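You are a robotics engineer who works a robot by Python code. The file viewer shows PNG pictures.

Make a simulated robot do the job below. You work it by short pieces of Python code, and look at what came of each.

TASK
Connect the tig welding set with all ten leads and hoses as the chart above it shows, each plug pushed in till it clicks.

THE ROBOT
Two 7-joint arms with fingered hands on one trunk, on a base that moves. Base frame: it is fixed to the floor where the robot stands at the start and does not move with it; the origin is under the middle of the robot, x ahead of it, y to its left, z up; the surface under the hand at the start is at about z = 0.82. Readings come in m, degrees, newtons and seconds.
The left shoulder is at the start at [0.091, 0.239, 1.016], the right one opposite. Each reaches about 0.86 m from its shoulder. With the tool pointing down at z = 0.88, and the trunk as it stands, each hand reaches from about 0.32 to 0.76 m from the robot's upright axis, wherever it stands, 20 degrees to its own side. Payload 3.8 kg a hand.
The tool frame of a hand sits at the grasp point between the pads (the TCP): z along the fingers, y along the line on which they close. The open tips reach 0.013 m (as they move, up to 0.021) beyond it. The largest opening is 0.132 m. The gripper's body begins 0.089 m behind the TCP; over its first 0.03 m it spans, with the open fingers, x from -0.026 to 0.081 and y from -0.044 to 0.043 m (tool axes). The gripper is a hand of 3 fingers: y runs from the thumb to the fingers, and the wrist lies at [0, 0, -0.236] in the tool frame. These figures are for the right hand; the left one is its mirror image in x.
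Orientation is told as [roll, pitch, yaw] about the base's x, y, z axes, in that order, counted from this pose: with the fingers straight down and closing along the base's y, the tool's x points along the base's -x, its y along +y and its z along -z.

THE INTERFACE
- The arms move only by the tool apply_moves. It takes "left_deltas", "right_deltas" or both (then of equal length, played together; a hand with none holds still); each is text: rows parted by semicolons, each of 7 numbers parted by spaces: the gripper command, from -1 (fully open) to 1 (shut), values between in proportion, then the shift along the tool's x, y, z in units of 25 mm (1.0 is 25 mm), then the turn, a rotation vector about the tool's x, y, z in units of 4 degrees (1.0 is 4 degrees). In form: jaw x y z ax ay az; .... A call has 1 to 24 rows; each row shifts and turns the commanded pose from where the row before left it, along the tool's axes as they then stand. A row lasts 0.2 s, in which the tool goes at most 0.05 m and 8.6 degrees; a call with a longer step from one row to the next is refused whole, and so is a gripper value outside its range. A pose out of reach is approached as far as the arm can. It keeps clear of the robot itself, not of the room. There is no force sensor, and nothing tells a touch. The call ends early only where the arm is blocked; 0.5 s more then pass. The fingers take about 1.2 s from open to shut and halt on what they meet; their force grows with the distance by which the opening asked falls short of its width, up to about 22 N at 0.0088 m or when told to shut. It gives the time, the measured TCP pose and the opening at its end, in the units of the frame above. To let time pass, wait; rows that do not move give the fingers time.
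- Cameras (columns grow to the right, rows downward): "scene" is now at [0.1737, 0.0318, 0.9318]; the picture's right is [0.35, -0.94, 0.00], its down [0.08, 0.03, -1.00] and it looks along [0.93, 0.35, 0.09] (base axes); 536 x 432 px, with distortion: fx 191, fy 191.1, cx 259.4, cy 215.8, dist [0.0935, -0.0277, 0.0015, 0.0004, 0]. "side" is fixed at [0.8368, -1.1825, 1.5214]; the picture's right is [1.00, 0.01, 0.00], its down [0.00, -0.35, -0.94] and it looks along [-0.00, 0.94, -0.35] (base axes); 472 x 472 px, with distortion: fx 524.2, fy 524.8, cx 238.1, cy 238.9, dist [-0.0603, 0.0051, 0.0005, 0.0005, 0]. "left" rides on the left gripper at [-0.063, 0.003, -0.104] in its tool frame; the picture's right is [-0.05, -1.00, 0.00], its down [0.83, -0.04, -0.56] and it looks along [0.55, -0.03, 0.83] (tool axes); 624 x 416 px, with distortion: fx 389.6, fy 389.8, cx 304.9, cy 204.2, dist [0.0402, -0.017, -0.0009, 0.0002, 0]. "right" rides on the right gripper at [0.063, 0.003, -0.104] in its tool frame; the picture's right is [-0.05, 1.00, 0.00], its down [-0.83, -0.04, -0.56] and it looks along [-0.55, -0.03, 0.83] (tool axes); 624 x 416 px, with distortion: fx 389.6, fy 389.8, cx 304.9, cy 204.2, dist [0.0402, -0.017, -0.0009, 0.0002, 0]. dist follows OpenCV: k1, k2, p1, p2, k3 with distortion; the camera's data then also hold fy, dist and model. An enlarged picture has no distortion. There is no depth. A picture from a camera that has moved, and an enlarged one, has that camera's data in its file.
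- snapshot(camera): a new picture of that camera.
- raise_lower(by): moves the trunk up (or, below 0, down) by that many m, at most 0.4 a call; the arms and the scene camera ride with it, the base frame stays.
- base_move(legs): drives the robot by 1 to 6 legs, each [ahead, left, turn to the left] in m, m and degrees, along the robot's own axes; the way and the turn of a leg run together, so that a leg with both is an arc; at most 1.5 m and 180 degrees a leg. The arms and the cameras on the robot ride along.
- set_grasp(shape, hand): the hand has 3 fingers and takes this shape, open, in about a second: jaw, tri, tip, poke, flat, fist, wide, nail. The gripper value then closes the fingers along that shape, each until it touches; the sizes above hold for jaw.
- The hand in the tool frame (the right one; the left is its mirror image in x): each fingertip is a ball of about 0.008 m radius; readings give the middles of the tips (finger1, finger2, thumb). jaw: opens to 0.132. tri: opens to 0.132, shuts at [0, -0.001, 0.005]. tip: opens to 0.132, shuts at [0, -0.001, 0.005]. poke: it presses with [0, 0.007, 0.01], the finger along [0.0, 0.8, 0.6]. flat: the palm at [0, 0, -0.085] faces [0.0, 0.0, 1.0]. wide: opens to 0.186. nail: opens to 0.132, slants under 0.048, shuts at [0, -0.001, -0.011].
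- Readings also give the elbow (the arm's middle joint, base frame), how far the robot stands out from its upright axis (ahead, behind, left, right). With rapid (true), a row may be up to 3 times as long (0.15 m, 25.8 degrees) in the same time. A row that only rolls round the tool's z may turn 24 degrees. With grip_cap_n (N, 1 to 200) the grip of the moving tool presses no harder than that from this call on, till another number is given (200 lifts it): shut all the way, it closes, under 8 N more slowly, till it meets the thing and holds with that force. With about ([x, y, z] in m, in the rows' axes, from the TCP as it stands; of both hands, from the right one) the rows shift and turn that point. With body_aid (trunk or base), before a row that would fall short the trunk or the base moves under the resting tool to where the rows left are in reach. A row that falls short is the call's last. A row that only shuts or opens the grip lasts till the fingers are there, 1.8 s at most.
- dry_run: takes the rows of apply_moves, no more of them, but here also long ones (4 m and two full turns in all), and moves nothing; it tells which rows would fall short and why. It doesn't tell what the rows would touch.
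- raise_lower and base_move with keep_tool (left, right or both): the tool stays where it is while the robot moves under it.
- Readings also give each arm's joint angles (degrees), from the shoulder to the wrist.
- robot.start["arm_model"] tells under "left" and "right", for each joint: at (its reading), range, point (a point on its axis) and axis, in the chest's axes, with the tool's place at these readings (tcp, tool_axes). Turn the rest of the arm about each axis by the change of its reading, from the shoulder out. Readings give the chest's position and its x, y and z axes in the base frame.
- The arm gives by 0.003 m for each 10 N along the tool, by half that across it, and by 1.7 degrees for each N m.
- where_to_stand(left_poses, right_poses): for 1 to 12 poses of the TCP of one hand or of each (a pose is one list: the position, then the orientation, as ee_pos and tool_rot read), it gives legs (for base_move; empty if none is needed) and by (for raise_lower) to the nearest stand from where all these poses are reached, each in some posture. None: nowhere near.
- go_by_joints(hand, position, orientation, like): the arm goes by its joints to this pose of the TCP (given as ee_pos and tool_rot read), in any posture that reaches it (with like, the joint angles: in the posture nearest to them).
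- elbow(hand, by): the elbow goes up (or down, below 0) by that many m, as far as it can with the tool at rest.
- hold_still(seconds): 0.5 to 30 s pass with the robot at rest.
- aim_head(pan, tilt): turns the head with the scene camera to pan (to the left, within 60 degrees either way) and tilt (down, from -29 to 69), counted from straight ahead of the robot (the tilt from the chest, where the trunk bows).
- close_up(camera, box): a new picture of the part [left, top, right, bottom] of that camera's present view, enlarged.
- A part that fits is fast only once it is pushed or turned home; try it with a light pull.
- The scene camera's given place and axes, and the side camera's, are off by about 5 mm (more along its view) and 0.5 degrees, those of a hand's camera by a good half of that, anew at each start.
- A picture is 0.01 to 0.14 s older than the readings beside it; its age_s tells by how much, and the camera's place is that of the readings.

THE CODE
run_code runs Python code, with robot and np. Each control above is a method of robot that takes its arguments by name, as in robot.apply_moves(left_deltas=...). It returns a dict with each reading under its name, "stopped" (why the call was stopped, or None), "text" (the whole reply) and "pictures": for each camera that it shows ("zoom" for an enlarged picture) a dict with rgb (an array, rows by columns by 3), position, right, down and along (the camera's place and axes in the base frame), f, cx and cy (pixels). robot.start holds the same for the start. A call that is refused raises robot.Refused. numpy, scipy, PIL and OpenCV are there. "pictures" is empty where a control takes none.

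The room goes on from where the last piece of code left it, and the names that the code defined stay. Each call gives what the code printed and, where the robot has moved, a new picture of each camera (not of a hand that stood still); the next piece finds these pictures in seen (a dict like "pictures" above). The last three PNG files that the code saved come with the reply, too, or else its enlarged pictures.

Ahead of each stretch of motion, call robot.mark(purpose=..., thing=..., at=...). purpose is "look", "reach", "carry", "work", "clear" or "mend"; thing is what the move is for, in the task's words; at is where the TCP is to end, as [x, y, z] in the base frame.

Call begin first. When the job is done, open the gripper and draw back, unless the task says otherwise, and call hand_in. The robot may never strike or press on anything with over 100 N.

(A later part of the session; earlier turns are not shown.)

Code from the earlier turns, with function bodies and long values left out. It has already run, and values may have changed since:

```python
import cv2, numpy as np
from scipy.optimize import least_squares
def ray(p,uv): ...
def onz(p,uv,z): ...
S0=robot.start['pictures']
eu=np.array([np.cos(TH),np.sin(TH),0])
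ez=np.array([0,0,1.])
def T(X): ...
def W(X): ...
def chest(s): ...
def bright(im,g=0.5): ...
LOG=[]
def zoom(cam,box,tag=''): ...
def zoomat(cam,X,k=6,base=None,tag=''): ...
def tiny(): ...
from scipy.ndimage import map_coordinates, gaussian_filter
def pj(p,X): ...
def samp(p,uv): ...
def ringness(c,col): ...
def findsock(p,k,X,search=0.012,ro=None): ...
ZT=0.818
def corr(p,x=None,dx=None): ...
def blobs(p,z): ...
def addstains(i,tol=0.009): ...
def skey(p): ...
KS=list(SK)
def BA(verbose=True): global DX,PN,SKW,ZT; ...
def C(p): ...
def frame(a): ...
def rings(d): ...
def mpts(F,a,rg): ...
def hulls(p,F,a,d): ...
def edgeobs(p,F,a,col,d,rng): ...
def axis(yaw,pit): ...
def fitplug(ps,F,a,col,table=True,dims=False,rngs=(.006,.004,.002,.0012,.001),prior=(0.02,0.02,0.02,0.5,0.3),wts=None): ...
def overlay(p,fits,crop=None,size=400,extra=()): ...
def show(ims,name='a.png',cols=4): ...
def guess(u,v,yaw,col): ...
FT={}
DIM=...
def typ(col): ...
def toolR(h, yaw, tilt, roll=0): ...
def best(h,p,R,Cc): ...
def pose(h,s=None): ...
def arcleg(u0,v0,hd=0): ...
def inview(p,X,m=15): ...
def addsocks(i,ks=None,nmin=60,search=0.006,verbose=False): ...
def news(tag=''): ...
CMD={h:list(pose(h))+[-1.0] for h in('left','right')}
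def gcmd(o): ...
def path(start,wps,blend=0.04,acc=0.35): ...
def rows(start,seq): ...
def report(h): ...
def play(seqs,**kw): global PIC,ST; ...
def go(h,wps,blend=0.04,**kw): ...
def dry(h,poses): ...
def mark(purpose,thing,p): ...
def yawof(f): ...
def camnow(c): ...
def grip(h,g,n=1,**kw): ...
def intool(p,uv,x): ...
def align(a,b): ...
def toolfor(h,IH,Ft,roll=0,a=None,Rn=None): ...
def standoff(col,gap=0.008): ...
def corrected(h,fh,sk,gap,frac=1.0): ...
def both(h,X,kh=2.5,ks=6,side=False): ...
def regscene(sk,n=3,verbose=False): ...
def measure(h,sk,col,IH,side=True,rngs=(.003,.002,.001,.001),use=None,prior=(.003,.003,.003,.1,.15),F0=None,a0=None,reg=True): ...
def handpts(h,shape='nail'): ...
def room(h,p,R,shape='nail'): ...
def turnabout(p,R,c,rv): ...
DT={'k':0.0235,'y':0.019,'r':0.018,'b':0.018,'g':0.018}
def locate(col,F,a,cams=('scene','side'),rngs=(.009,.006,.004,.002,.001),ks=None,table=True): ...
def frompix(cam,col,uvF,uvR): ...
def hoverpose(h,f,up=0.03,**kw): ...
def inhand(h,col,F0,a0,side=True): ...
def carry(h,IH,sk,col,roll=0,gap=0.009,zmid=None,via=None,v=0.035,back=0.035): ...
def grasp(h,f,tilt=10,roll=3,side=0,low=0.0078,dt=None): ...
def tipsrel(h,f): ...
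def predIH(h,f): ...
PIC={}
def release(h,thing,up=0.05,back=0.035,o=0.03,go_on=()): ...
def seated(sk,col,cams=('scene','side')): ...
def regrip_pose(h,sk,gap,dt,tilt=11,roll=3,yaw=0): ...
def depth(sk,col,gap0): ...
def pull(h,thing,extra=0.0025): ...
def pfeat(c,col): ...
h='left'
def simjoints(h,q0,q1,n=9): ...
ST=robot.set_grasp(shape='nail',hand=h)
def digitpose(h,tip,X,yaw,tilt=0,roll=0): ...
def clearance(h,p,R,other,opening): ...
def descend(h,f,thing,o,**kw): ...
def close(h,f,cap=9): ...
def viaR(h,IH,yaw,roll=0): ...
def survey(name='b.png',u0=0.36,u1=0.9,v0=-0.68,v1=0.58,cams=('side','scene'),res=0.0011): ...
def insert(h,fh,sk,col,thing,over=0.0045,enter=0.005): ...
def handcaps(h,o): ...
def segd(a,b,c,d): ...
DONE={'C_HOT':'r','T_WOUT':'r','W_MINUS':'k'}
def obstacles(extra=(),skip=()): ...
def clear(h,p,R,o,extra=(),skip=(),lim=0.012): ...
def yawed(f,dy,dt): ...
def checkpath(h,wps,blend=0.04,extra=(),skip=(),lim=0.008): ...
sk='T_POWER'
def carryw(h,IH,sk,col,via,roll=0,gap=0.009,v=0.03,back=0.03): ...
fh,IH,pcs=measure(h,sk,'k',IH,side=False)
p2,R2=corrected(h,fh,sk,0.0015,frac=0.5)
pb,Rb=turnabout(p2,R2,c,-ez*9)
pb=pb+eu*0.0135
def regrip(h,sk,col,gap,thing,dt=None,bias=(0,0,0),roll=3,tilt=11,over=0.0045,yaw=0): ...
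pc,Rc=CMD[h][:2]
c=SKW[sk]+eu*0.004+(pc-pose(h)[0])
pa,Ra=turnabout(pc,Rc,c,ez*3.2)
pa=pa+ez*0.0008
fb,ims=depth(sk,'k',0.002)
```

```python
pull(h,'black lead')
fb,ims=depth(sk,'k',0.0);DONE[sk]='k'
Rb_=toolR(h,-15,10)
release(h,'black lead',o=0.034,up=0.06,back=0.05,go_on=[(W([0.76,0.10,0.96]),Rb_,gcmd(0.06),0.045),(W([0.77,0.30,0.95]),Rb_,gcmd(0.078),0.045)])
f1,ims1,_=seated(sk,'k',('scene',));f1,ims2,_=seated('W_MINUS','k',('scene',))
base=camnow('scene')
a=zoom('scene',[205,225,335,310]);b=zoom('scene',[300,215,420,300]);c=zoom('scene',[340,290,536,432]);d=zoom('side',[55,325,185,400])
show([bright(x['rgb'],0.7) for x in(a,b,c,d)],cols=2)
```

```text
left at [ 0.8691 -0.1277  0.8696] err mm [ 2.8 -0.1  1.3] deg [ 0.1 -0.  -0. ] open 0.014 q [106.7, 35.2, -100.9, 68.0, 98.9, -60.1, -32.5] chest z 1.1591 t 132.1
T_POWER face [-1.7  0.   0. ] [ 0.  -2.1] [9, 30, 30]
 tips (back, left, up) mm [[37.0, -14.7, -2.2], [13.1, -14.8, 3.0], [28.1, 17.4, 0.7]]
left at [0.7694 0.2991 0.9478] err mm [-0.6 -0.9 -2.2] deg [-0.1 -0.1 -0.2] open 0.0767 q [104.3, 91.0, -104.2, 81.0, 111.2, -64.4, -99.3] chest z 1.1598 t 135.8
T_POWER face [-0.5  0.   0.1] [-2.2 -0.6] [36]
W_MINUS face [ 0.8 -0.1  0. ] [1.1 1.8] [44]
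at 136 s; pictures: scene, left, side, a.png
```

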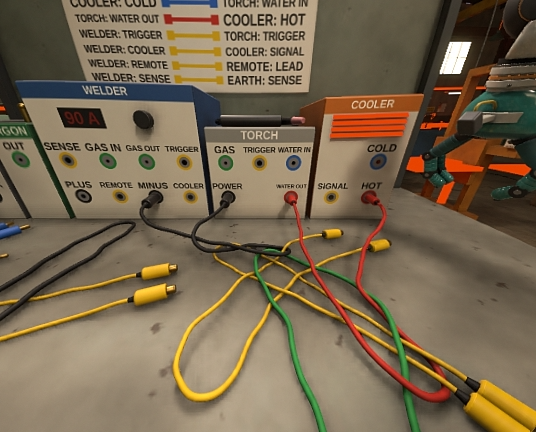

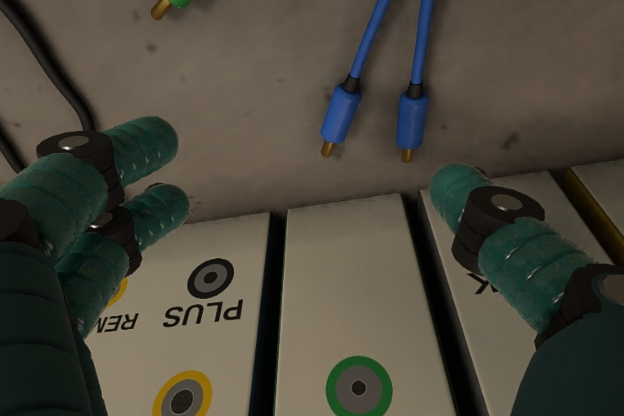

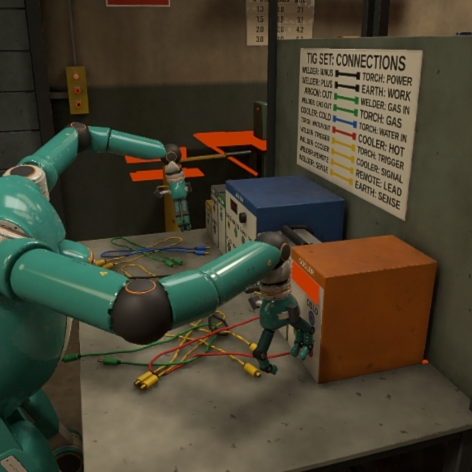

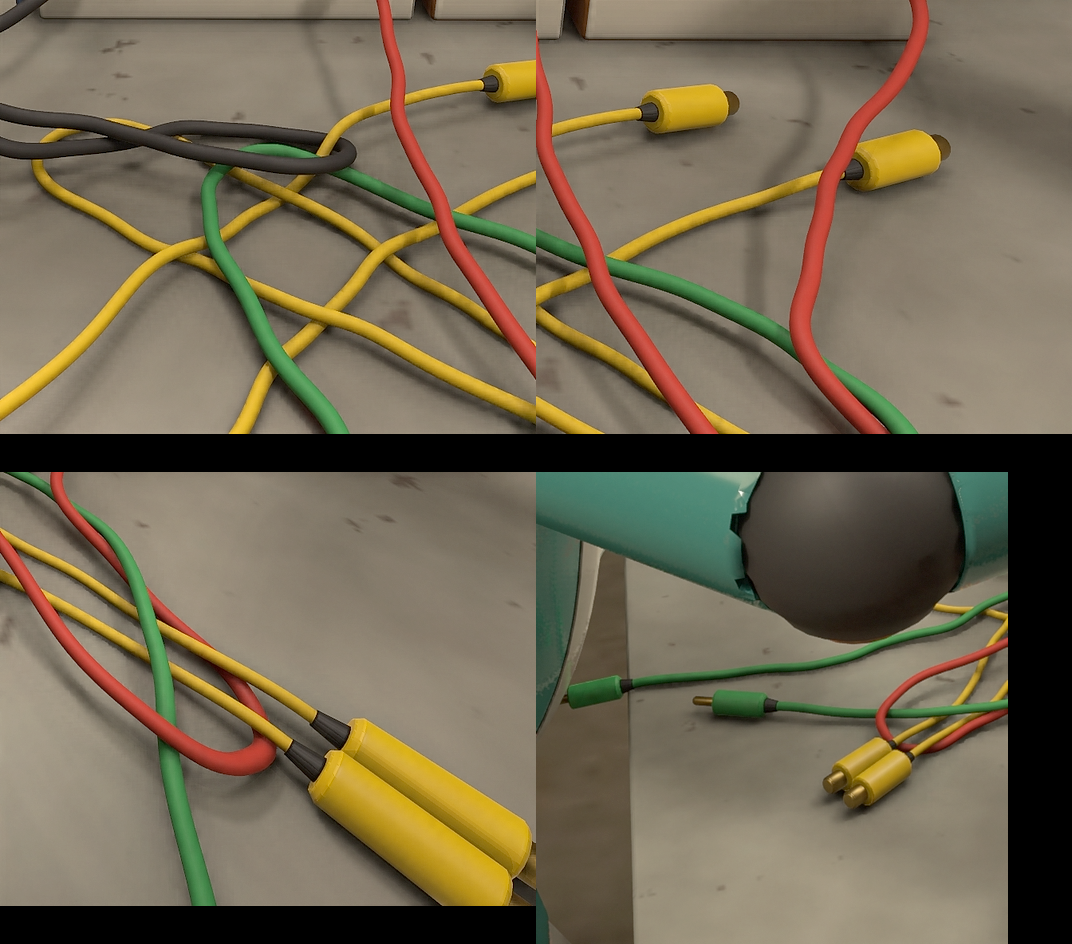

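```python
h='right'
FT['YDb'],ims=locate('y',*frompix('scene','y',(341,233),(326,235)),cams=('scene',),rngs=(.005,.003,.002,.001),table=False)
FT['YDb'],ims=locate('y',FT['YDb']['F'],FT['YDb']['a'],cams=('scene',),rngs=(.004,.003,.002,.001))
FT['YDa'],ims2=locate('y',*frompix('scene','y',(388,244),(373,247)),cams=('scene','side'),rngs=(.005,.003,.002,.001))
pc_=C(camnow('scene'))
for nm,pts in(('redL',[(295,210),(300,228),(303,243),(312,265),(325,287)]),('redR',[(383,207),(383,222),(372,238),(364,258),(359,280)])):
    for uv in pts: print(nm,uv,[T(onz(pc_,uv,z)).round(3)[:2].tolist() for z in(0.875,0.86,0.845,0.83)])
show(ims+ims2)
for tilt in(10,):
    p,R=grasp(h,FT['YDb'],tilt=tilt);print(clear(h,p,R,0.028,extra=[('YDa',FT['YDa'])],lim=0.03))
Cc=chest(ST)
for roll in(-15,-25,-35):
    p,R=regrip_pose(h,'W_COOLER',-0.005,0.021,roll=-roll);print(roll,best(h,p,R,Cc),clear(h,p,R,0.02,lim=0.03))
```

```text
y face [ 0.8141 -0.3669  0.8288] yaw -66.4 pitch -6.9 [76]
y face [ 0.8136 -0.366   0.8291] yaw -75.6 pitch -0.6 [66]
y face [ 0.7757 -0.4384  0.8291] yaw -68.9 pitch -0.3 [73, 77]
redL (295, 210) [[0.829, -0.276], [0.864, -0.283], [0.898, -0.289], [0.933, -0.296]]
redL (300, 228) [[0.751, -0.272], [0.778, -0.278], [0.805, -0.285], [0.833, -0.291]]
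redL (303, 243) [[0.704, -0.268], [0.727, -0.274], [0.75, -0.28], [0.773, -0.286]]
redL (312, 265) [[0.654, -0.269], [0.673, -0.275], [0.691, -0.281], [0.709, -0.287]]
redL (325, 287) [[0.619, -0.274], [0.634, -0.281], [0.649, -0.287], [0.663, -0.294]]
redR (383, 207) [[0.846, -0.462], [0.882, -0.486], [0.918, -0.51], [0.954, -0.534]]
redR (383, 222) [[0.776, -0.423], [0.805, -0.443], [0.835, -0.464], [0.864, -0.484]]
redR (372, 238) [[0.721, -0.376], [0.745, -0.392], [0.77, -0.408], [0.794, -0.424]]
redR (364, 258) [[0.671, -0.34], [0.69, -0.353], [0.71, -0.366], [0.73, -0.378]]
redR (359, 280) [[0.63, -0.315], [0.647, -0.326], [0.663, -0.336], [0.679, -0.346]]
{'panel': (26.5, 'f_prox'), 'T_WOUT': (25.0, 'f_prox'), 'T_WOUT_cable': (25.3, 'f_prox')}
-15 None {'W_MINUS': (25.5, 'f_mid'), 'panel': (-4.4, 'f_dist'), 'T_POWER': (10.8, 't_prox'), 'T_POWER_cable': (18.0, 't_prox')}
-25 (16, 18, -1) {'panel': (-4.4, 'f_dist'), 'T_POWER': (5.7, 't_prox'), 'T_POWER_cable': (12.5, 't_prox')}
-35 (30, 34, 7) {'panel': (-4.4, 'f_dist'), 'T_POWER': (4.5, 't_prox'), 'T_POWER_cable': (11.3, 't_prox')}
at 136 s; pictures: a.png
```

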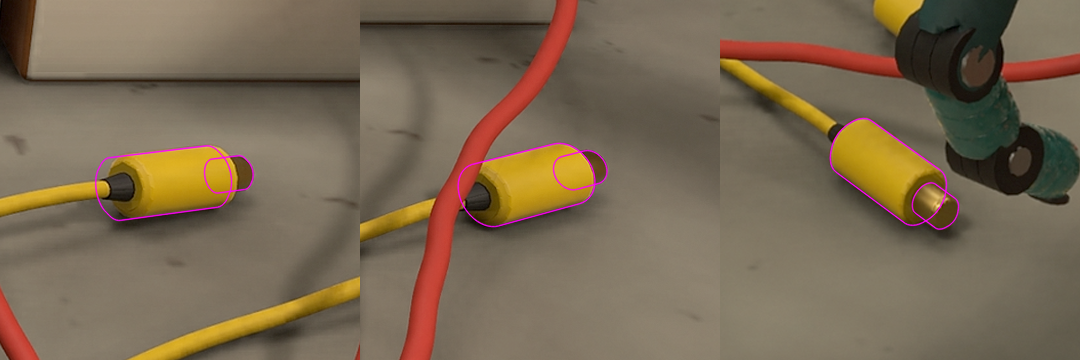

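```python
f=dict(FT['YDb']);f['F']=f['F']+f['a']*0.004
p,R=grasp(h,f);g=gcmd(0.029)
wps=[(W([0.785,-0.47,0.945]),R,g),(p+ez*0.095-eu*0.005,R,g),(p+ez*0.04,R,g,0.02)]
checkpath(h,wps,0.03);mark('reach','yellow lead',p)
go(h,wps,blend=0.03);PIC.clear()
f,ims=locate('y',f['F'],f['a'],cams=(h,'scene','side'),rngs=(.006,.004,.002,.001,.001));FT['YDb']=f;show(ims)
```

```text
path clearance {}
right at [ 0.8107 -0.35    0.8564] err mm [ 0.   1.2 -0.9] deg [-0.  -0.2  0.2] open 0.0277 q [81.4, 40.5, -62.1, 81.6, 67.2, -94.6, 41.1] chest z 1.1598 t 138.0
y face [ 0.8138 -0.3663  0.8293] yaw -68.0 pitch -4.3 [52, 50, 38]
at 138 s; pictures: scene, right, side, a.png
```

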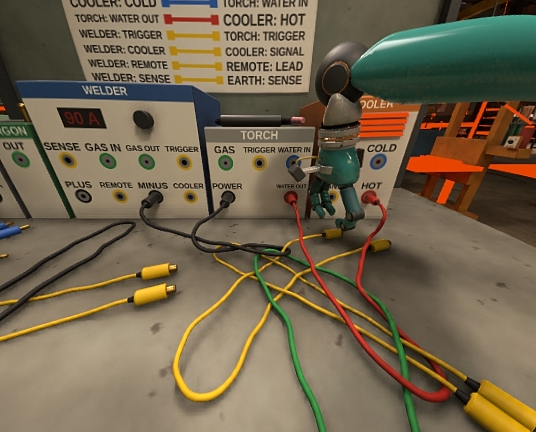

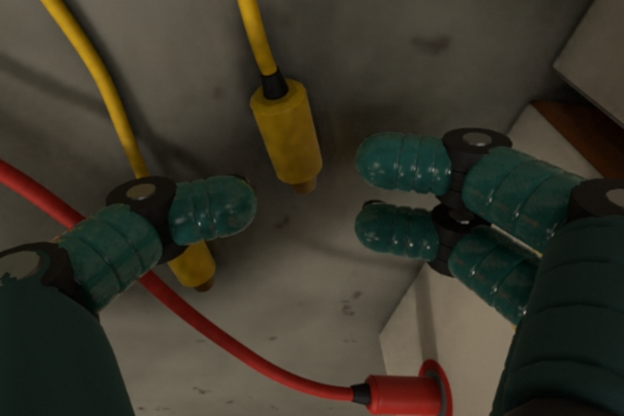

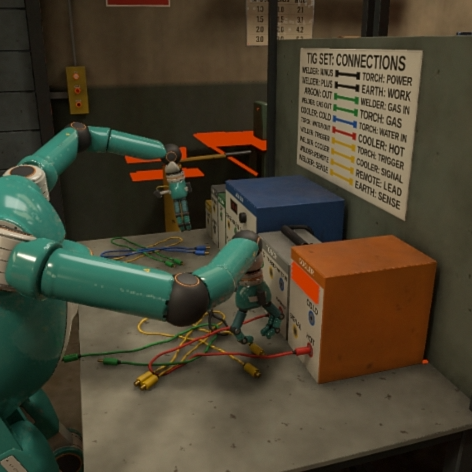

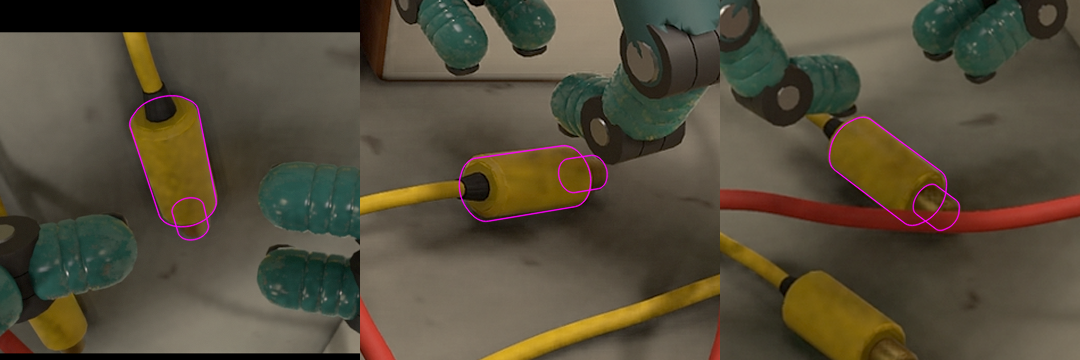

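```python
f,ims=locate('y',f['F'],f['a'],cams=(h,'scene','side'),rngs=(.002,.001,.001),table=False);FT['YDb']=f
p,R=descend(h,f,'yellow lead',0.028)
IH=close(h,f,10);sk='W_COOLER';col='y'
mark('carry','yellow lead',SKW[sk]-eu*0.021)
wps=[(p+ez*0.03,R,1.0,0.012),(W([0.785,-0.34,0.915]),viaR(h,IH,-35),1.0,0.03),(W([0.775,-0.26,0.925]),viaR(h,IH,0),1.0,0.03)]
checkpath(h,wps);go(h,wps);PIC.clear()
pp,RR=pose(h);fh,IH=inhand(h,'y',pp+RR@IH[0],RR@IH[1])
```

```text
y face [ 0.8141 -0.3663  0.8287] yaw -67.3 pitch -6.5 [61, 62, 39]
right at [ 0.8074 -0.3461  0.8178] err mm [ 0.3  1.3 -1.1] deg [ 0.2  0.2 -0.2] open 0.0277 q [77.6, 41.5, -62.2, 80.5, 69.5, -86.9, 30.6] chest z 1.1597 t 139.6
 tips (back, left, up) mm [[33.7, 23.8, -3.8], [10.0, 22.9, 1.0], [22.1, -23.9, -3.0]]
right at [ 0.8076 -0.3465  0.8179] err mm [ 0.5  0.9 -1. ] deg [ 0.1  0.2 -0.1] open 0.0151 q [77.5, 41.6, -62.2, 80.5, 69.5, -86.9, 30.6] chest z 1.1597 t 140.7
 tips (back, left, up) mm [[33.1, 15.1, -4.0], [9.8, 16.4, 0.6], [21.7, -17.3, -2.0]]
path clearance {}
right at [ 0.7751 -0.2597  0.9254] err mm [0.1 0.3 0.4] deg [0.4 0.2 0.1] open 0.0131 q [90.0, 40.5, -63.9, 93.7, 74.8, -91.6, -19.6] chest z 1.1596 t 143.8
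in tool [-0.0227 -0.0002 -0.009 ] [-0.9883  0.0159  0.1516] [1.  0.9] [44, 34, 39]
 tips (back, left, up) mm [[34.3, 13.1, -3.3], [11.5, 14.6, 0.1], [22.8, -16.9, -0.8]]
at 144 s; pictures: scene, right, side, a.png
```

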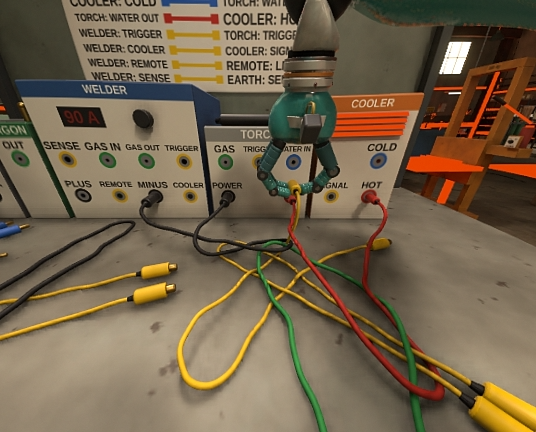

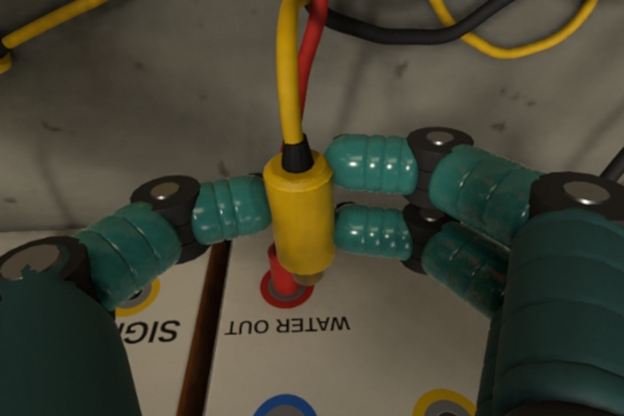

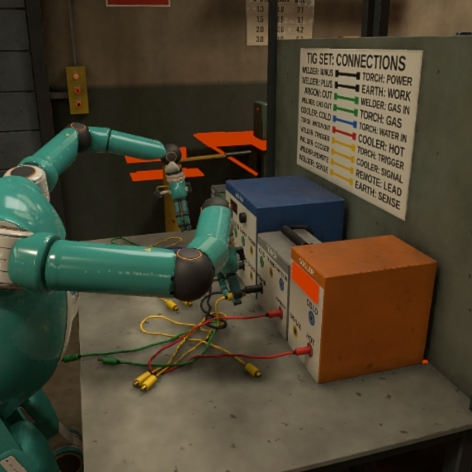

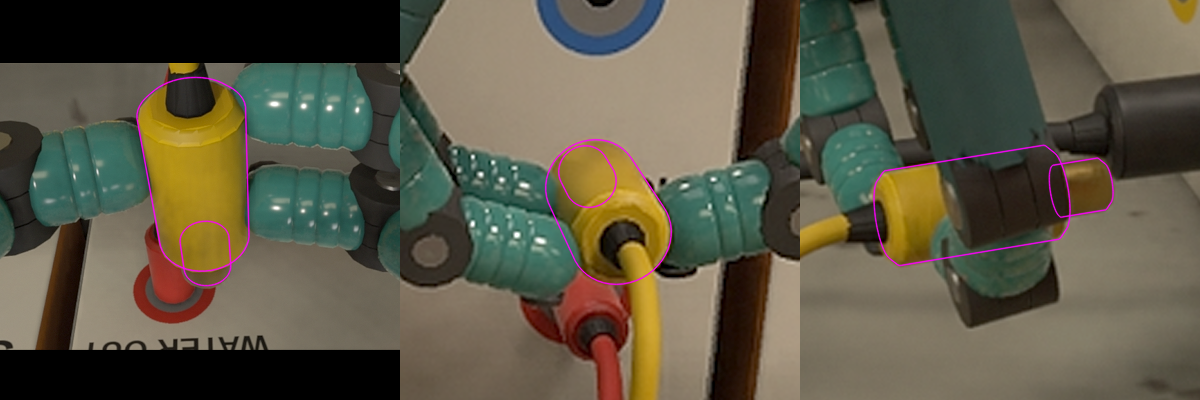

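```python
def base(u0,v0,hd=0,**kw):
    global ST
    old={k:pose(k) for k in CMD}
    ST=robot.base_move(legs=[arcleg(u0,v0,hd)],**kw);PIC.clear()
    print('base',ST['stopped'],T([*ST['robot x, y, heading'][:2],0]),ST['robot x, y, heading'][2])
    for k in CMD:
        p,R=pose(k);CMD[k][0]=p+0.5*(CMD[k][0]-old[k][0]);CMD[k][1]=R
base(0.25,-0.07)
wps=carryw(h,IH,sk,col,[([0.795,-0.06,0.91],0,0)],back=0.02)
checkpath(h,wps);go(h,wps);PIC.clear()
def regscene(sk,n=3,verbose=False):
    base_=camnow('scene');got=[]
    for k in sorted(KS,key=lambda k:np.linalg.norm(SKW[k]-SKW[sk])):
        if k in DONE or not inview(corr(base_),SKW[k],20): continue
        q=zoomat('scene',SKW[k],6,base_);r=findsock(corr(q),k,SKW[k],0.004);LOG.pop()
        if r and r['n']>=110: got.append((k,q,r['uv']))
        if len(got)>=n: break
    if not got: return
    def f(x): return np.r_[np.concatenate([(pj(corr(q,dx=x),SKW[k])-uv)/0.4 for k,q,uv in got]),x/np.r_[[.0007]*3,[.002]*3]]
    s=least_squares(f,np.zeros(6),x_scale=.001);DX[skey(base_)]=s.x
    if verbose: print(' scene reg',[g[0] for g in got],(s.x[:3]*1000).round(1),np.degrees(s.x[3:]).round(2))
fh,IH,pcs=measure(h,sk,col,IH,rngs=(.005,.003,.002,.001,.001));tipsrel(h,fh)
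```

```text
base None [ 0.2492 -0.0722  0.    ] 17.4
path clearance {}
right at [ 0.8547 -0.0336  0.8686] err mm [-0.1  1.4  1.5] deg [0.2 0.  0.2] open 0.0128 q [95.4, 14.2, -66.8, 47.9, 71.2, -83.0, -36.5] chest z 1.159 t 148.1
 right shift [0.6 0.6 0.8] n112 r[16.55 11.57]; scene shift [-0.1  0.1 -0.3] n84 r[16.47 11.49]; side shift [-0.1  0.1  0.1] n124 r[16.33 11.2 ];
tip-socket [-9.3  1.7  1.4] face [-19.7   1.1   1.7] yaw,pitch [ 3.3 -1.6] [52, 35, 39] sd [0.2 0.2 0.1] [0.4 0.4]
in tool [-0.0225 -0.0004 -0.0093] [-0.9815  0.0697  0.1783] was [-0.0227 -0.0002 -0.009 ] [-0.9883  0.0159  0.1516]
 tips (back, left, up) mm [[33.6, 14.2, -5.4], [10.5, 15.4, -0.5], [23.5, -15.4, -1.6]]
at 148 s; pictures: scene, right, left, side, a.png
```

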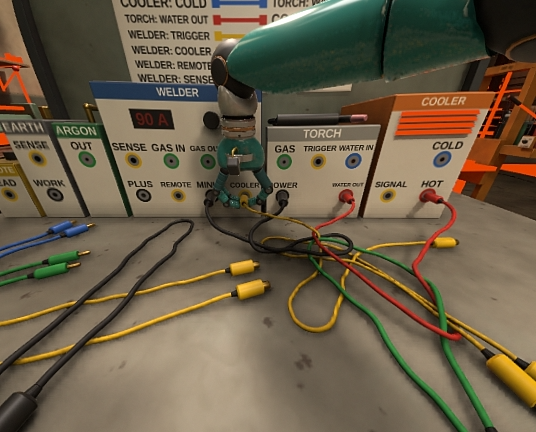

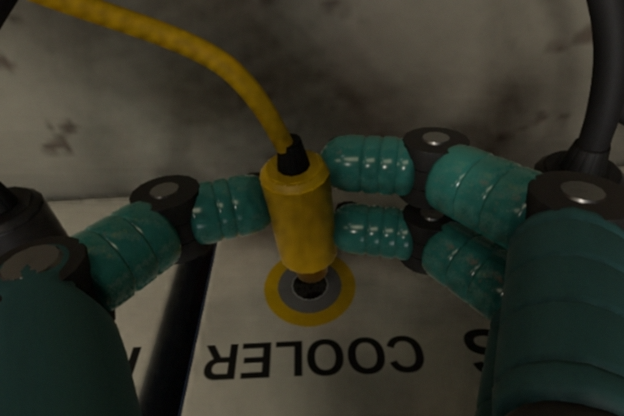

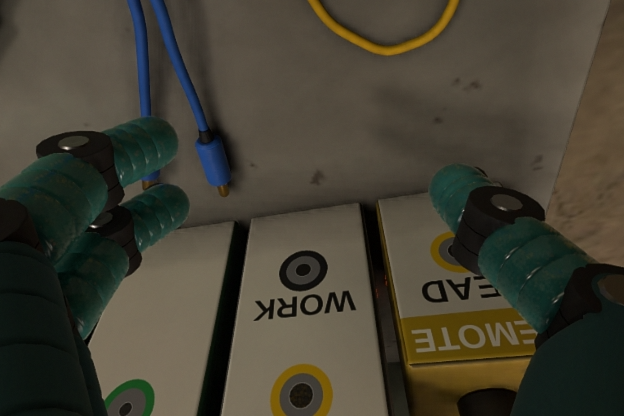

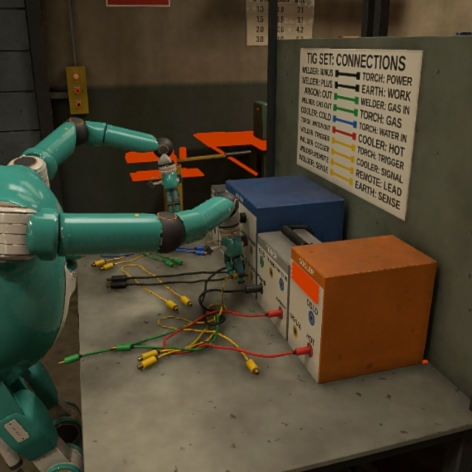

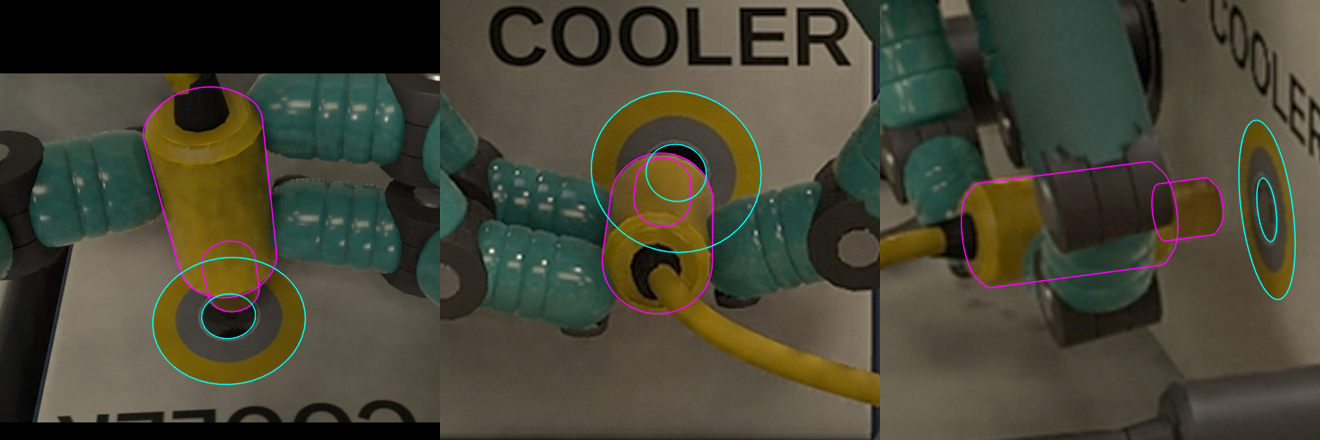

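```python
def lineup(h,fh,sk,col,IH,thing,gap=0.002,side=True):
    p2,R2=corrected(h,fh,sk,gap);mark('work',thing,p2+eu*(gap+DIM[col]['Lp']))
    go(h,[(p2,R2,1.0,0.005)]);PIC.clear()
    fh,IH,pcs=measure(h,sk,col,IH,side=side);tipsrel(h,fh);return fh,IH
fh,IH=lineup(h,fh,sk,col,IH,'yellow lead')
```

```text
right at [ 0.8613 -0.0335  0.8668] err mm [-1.2  1.5  1.9] deg [0.2 0.1 0. ] open 0.0128 q [95.4, 13.5, -67.1, 46.8, 69.7, -81.9, -33.2] chest z 1.159 t 149.1
 right shift [-0.1  1.3 -0.2] n102 r[16.46 11.5 ]; scene shift [0. 0. 0.] n86 r[16.56 11.54]; side shift [-0.1  0.1  0.1] n114 r[16.31 11.11];
tip-socket [-2.6 -0.2 -0.7] face [-13.   -0.3  -0.6] yaw,pitch [ 0.3 -0.9] [40, 34, 38] sd [0.2 0.2 0.2] [0.4 0.5]
in tool [-0.0229 -0.0007 -0.0082] [-0.978  0.079  0.193] was [-0.0225 -0.0004 -0.0093] [-0.9815  0.0697  0.1783]
 tips (back, left, up) mm [[33.9, 14.9, -4.9], [10.8, 15.8, 0.3], [24.1, -14.8, -0.9]]
at 149 s; pictures: scene, right, side, a.png
```

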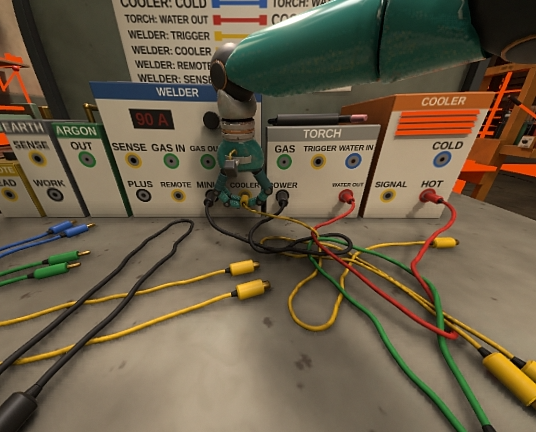

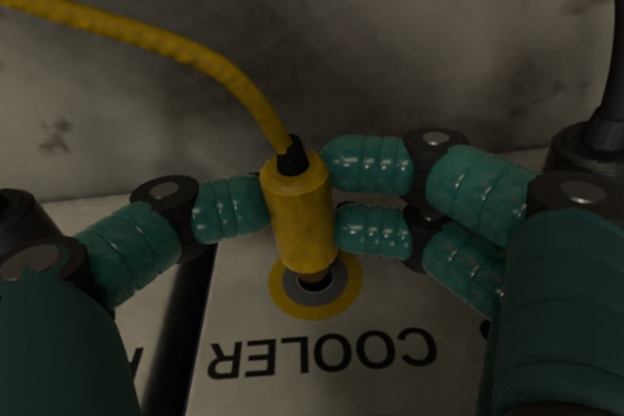

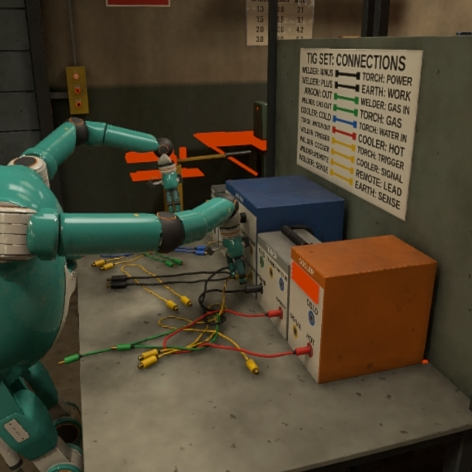

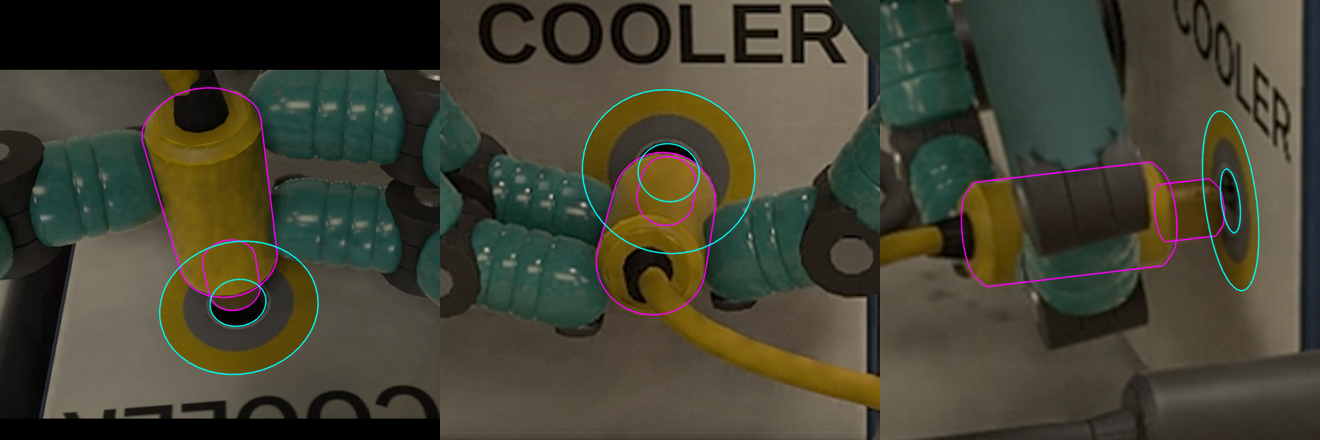

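```python
insert(h,fh,sk,col,'yellow lead',enter=0.003,over=0.005)
fb,ims=depth(sk,col,0.001);show(ims);print(room(h,*pose(h)))
```

```text
right at [ 0.8662 -0.0342  0.867 ] err mm [-2.1  0.3  1.9] deg [0.3 0.  0.2] open 0.0129 q [95.6, 13.2, -67.2, 45.9, 69.1, -81.2, -33.3] chest z 1.159 t 150.1
right at [ 0.877  -0.0324  0.8649] err mm [-3.7  2.1 -0.2] deg [0.3 0.1 0.1] open 0.0127 q [96.5, 10.6, -66.8, 39.3, 69.5, -80.0, -37.0] chest z 1.1576 t 151.2
W_COOLER face [0.3 0.  0. ] [-0.1 -0.6] [16, 40, 54]
 tips (back, left, up) mm [[32.2, 15.4, -5.2], [8.2, 17.1, -0.5], [22.6, -14.1, -2.6]]
{'f_joint': -3.3, 'f_mid': -0.0, 'f_tip': -0.1, 't_mid': 21.5, 't_joint': 15.4, 'palm': 7.7, 'ring': 13.9, 'block': -9.3}
at 151 s; pictures: scene, right, side, a.png
```

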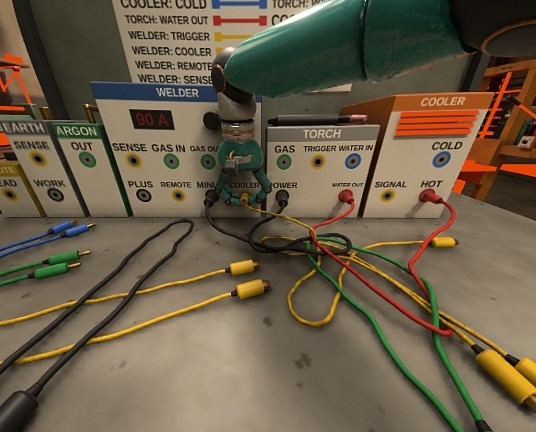

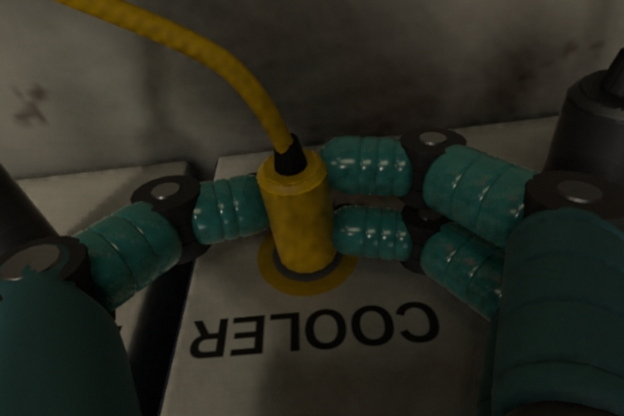

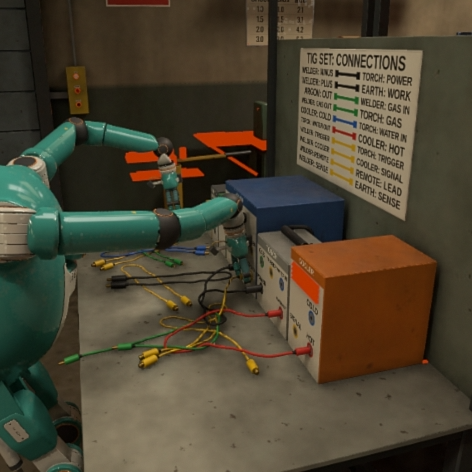

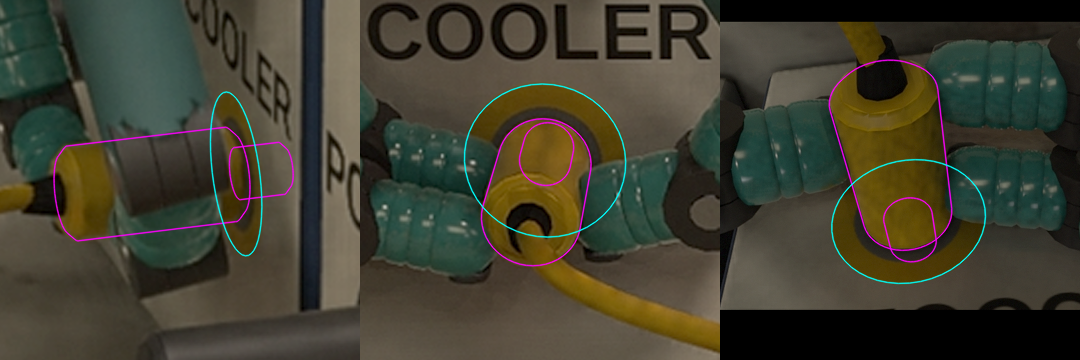

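```python
pull(h,'yellow lead')
fb,ims=depth(sk,col,0.0);DONE[sk]='y'
f,ims=locate('y',*frompix('scene','y',(454,242),(438,244)),cams=('scene','side'),rngs=(.007,.005,.003,.002,.001),table=False);FT['YDa']=f
p,R=grasp(h,f);g=gcmd(0.029);DT['y']=0.0205
release(h,'yellow lead',o=0.029,up=0.06,back=0.04,go_on=[(W([0.77,-0.28,0.95]),toolR(h,-40,10),g,0.045),(p+ez*0.10,R,g,0.045),(p+ez*0.05,R,g,0.025)])
f,ims=locate('y',f['F'],f['a'],cams=(h,'scene','side'),rngs=(.004,.002,.001,.001),table=False);FT['YDa']=f;show(ims)
```

```text
right at [ 0.8751 -0.033   0.8662] err mm [1.6 1.5 1.1] deg [ 0.3 -0.1  0.1] open 0.012 q [96.1, 11.8, -66.8, 42.2, 68.9, -80.3, -35.5] chest z 1.1589 t 152.3
W_COOLER face [ 0.5 -0.  -0. ] [ 0.6 -0.9] [17, 42, 37]
 tips (back, left, up) mm [[34.0, 15.3, -4.2], [10.1, 16.1, -0.3], [24.8, -14.3, -1.5]]
y face [ 0.7769 -0.4268  0.829 ] yaw -87.7 pitch 0.2 [73, 64]
right at [ 0.776  -0.4074  0.8667] err mm [-1.   0.5 -0.8] deg [-0.2  0.   0.2] open 0.0287 q [71.9, 65.4, -57.3, 91.9, 72.3, -91.5, 39.2] chest z 1.16 t 156.8
y face [ 0.7768 -0.4268  0.8296] yaw -87.9 pitch -0.5 [28, 84, 50]
at 157 s; pictures: scene, right, side, a.png
```

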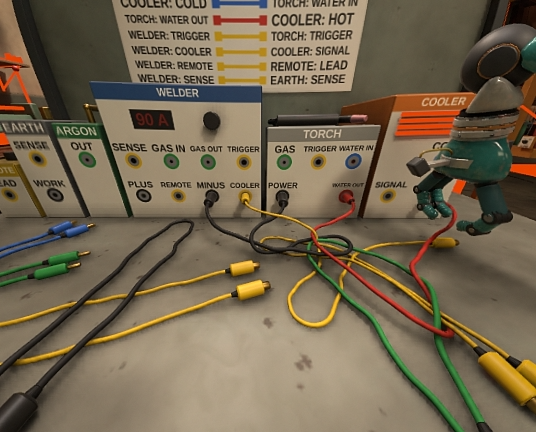

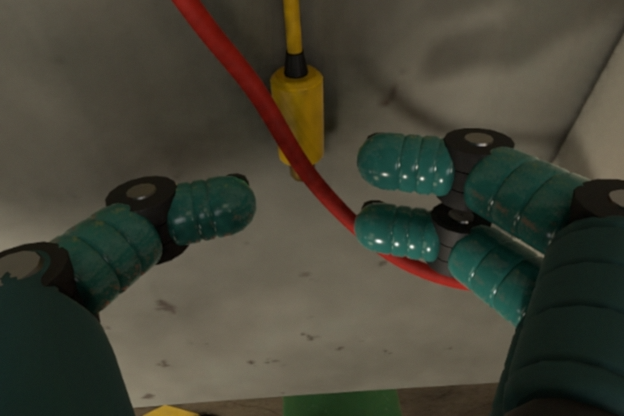

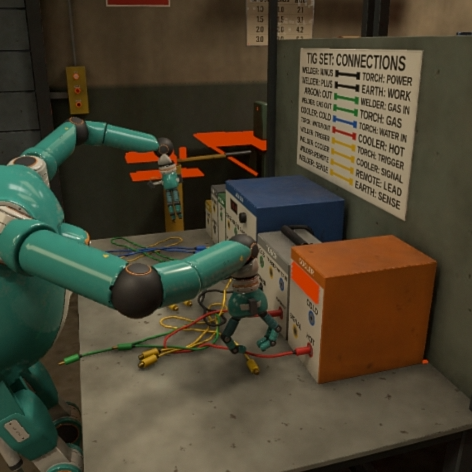

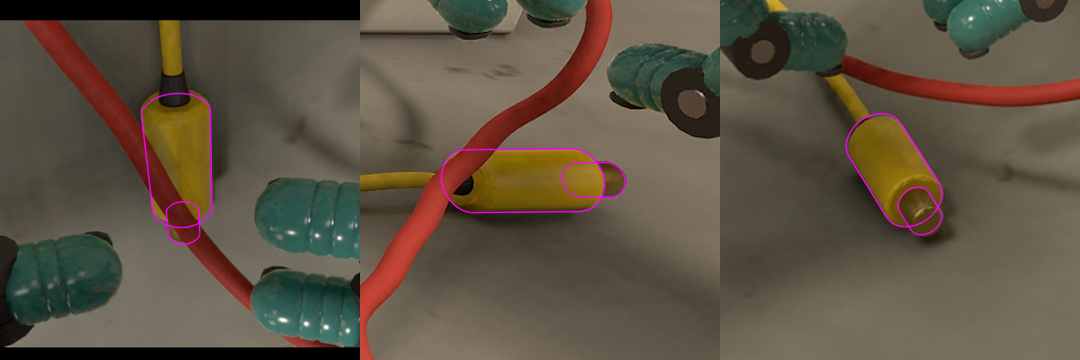

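```python
def trace(p1,uvs,p2s,col,zr=(0.82,0.89)):
    out=[]
    for uv in uvs:
        zs=np.arange(zr[0],zr[1],0.0005);o,v=ray(p1,uv);X=o+v*((zs-o[2])/v[2])[:,None]
        sc_=sum(gaussian_filter(pfeat(samp(p,pj(p,X)),col),3) for p in p2s);out.append(T(X[sc_.argmax()]).round(3))
    return out
qs=[C(zoomat('scene',W([0.77,-0.41,0.85]),3,camnow('scene'))),C(zoomat('side',W([0.77,-0.41,0.85]),5,S0['side']))]
print(trace(C(camnow(h)),[(188,5),(222,48),(255,90),(300,165),(345,218),(420,268),(460,284)],qs,'r'));tiny()
```

```text
[array([ 0.747, -0.36 ,  0.85 ]), array([ 0.755, -0.37 ,  0.853]), array([ 0.763, -0.381,  0.856]), array([ 0.775, -0.406,  0.86 ]), array([ 0.79 , -0.427,  0.866]), array([ 0.819, -0.449,  0.873]), array([ 0.834, -0.453,  0.878])]
at 157 s; pictures: t.png
```

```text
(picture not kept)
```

```python
p,R=descend(h,f,'yellow lead',0.027)
IH=close(h,f,7)
fn=dict(f);fn['a']=axis(np.radians(-82),0);fn['F']=W([0.814,-0.333,ZT+0.0095])+fn['a']*0.0205
pn,Rn=grasp(h,fn);mark('carry','yellow lead',pn)
wps=[(p+ez*0.004+W([0.004,0.008,0]),R,1.0,0.008),(pn+ez*0.004,Rn,1.0,0.015),(pn+ez*0.0005,Rn,1.0,0.004)]
checkpath(h,wps,0.003);go(h,wps,blend=0.003);PIC.clear()
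```

```text
right at [ 0.7757 -0.4066  0.8177] err mm [-1.3  1.7 -0. ] deg [ 0.1  0.2 -0.3] open 0.0283 q [67.9, 62.7, -58.4, 88.7, 69.5, -86.6, 38.8] chest z 1.16 t 158.0
 tips (back, left, up) mm [[33.8, 21.1, -2.8], [10.2, 19.7, 2.5], [22.6, -23.4, -1.8]]
right at [ 0.7762 -0.4064  0.8179] err mm [-0.8  1.9  0.2] deg [ 0.1  0.  -0.2] open 0.0153 q [67.9, 62.7, -58.4, 88.7, 69.4, -86.5, 38.8] chest z 1.16 t 159.1
 tips (back, left, up) mm [[34.2, 15.2, -2.7], [10.0, 13.2, 1.5], [22.1, -18.3, -1.3]]
path clearance {}
right at [ 0.815  -0.3346  0.8185] err mm [-0.1  0.3  0.5] deg [ 0.3 -0.  -0.1] open 0.0142 q [75.0, 51.4, -61.8, 80.1, 67.4, -87.9, 36.3] chest z 1.1592 t 161.1
at 161 s; pictures: scene, right, side
```

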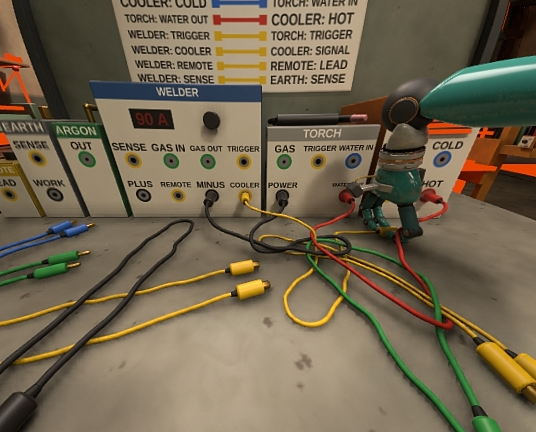

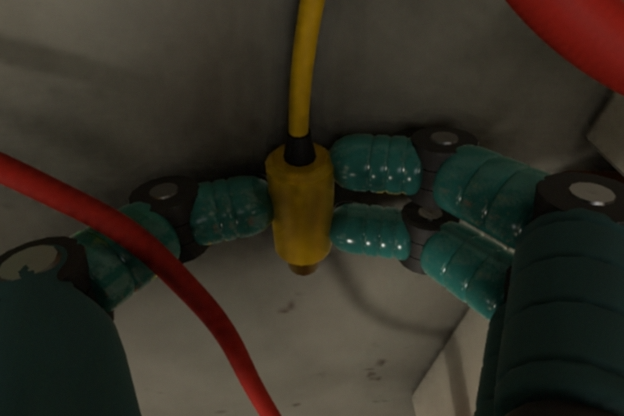

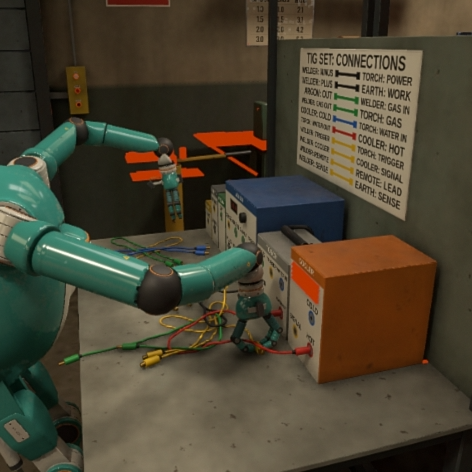

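```python
p,R=CMD[h][:2];g=gcmd(0.029);gw=gcmd(0.1);sh=-R[:,1]*0.036
mark('clear','yellow lead',p+sh+ez*0.075)
seq=[(p,R,g)]*2+path((p,R,g),[(p+ez*0.022,R,g,0.012),(p+sh+ez*0.032,R,gw,0.009),(p+sh+ez*0.075,R,gw,0.02),(p+ez*0.062,R,g,0.009)],blend=0.005)
play({h:seq});PIC.clear()
f,ims=locate('y',fn['F'],fn['a'],cams=(h,'scene','side'),rngs=(.009,.006,.004,.002,.001,.001),table=False);show(ims)
```

```text
right at [ 0.8139 -0.3338  0.8805] err mm [-1.2  1.1  0.5] deg [ 0.3 -0.  -0.4] open 0.0324 q [79.5, 54.4, -59.7, 83.7, 71.4, -94.0, 37.0] chest z 1.1594 t 165.2
y face [ 0.8136 -0.352   0.8274] yaw -73.0 pitch 4.9 [31, 25, 24]
at 165 s; pictures: scene, right, side, a.png
```

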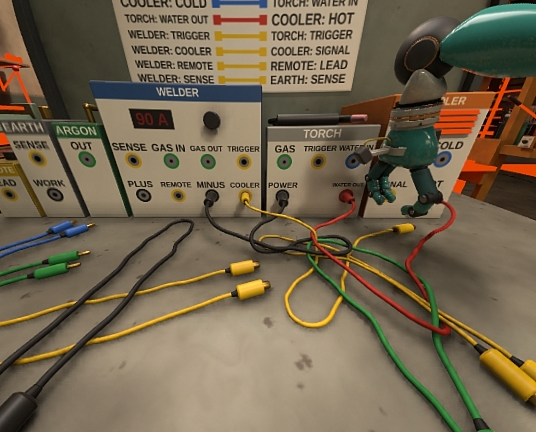

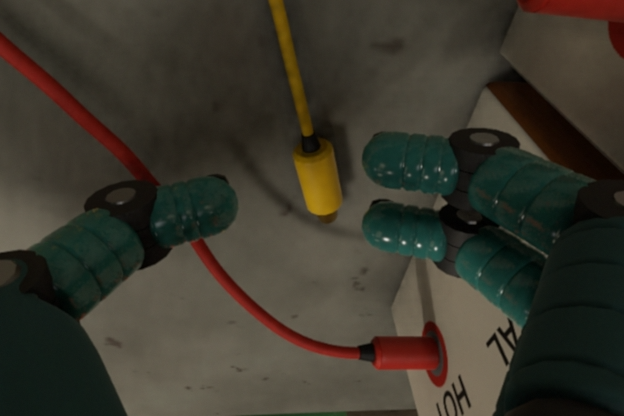

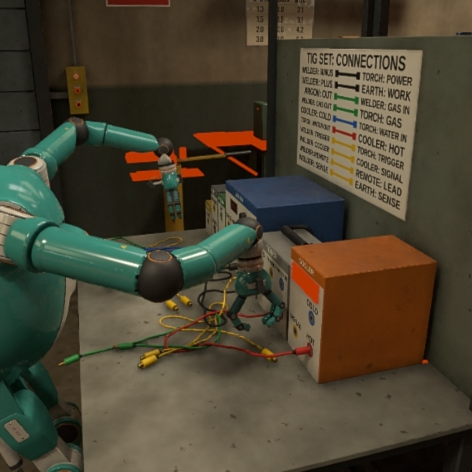

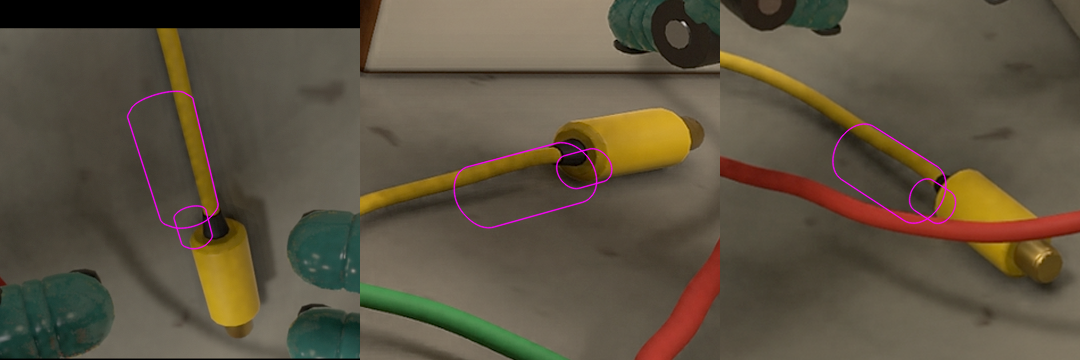

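```python
f,ims=locate('y',*frompix(h,'y',(324,205),(312,148)),cams=(h,'scene','side'),rngs=(.006,.004,.002,.001,.001),table=False);show(ims);FT['YDa']=f
qs=[C(zoomat('scene',W([0.77,-0.39,0.85]),3,camnow('scene'))),C(zoomat('side',W([0.77,-0.39,0.85]),5,S0['side']))]
red=trace(C(camnow(h)),[(10,55),(70,108),(125,155),(150,180),(205,255),(240,297),(290,335)],qs,'r');print(red)
def cabled(h,p,R,o,pts,r=0.003):
    P=[W(x) for x in pts];return min((round(float(segd(p+R@a,p+R@b,c,d)-rr-r)*1000,1),n) for a,b,rr,n in handcaps(h,o) for c,d in zip(P[:-1],P[1:]))
for dy in(0,-5):
    p,R=grasp(h,yawed(f,dy,0.02));print(dy,clear(h,p,R,0.026,lim=0.02),[cabled(h,p+ez*z,R,0.026,red) for z in(0,0.01,0.02,0.03)])
```

```text
y face [ 0.8327 -0.3924  0.8292] yaw -74.0 pitch -0.1 [70, 75, 54]
[array([ 0.718, -0.316,  0.841]), array([ 0.733, -0.333,  0.844]), array([ 0.749, -0.35 ,  0.849]), array([ 0.756, -0.36 ,  0.85 ]), array([ 0.775, -0.398,  0.858]), array([ 0.79 , -0.423,  0.864]), array([ 0.816, -0.446,  0.873])]
0 {'panel': (8.8, 'f_prox')} [(-12.1, 't_prox'), (-6.6, 't_mid'), (-2.3, 't_mid'), (2.2, 't_mid')]
-5 {'panel': (8.2, 'f_prox')} [(-10.4, 't_prox'), (-5.0, 't_mid'), (-0.8, 't_mid'), (3.4, 't_mid')]
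at 165 s; pictures: a.png
```

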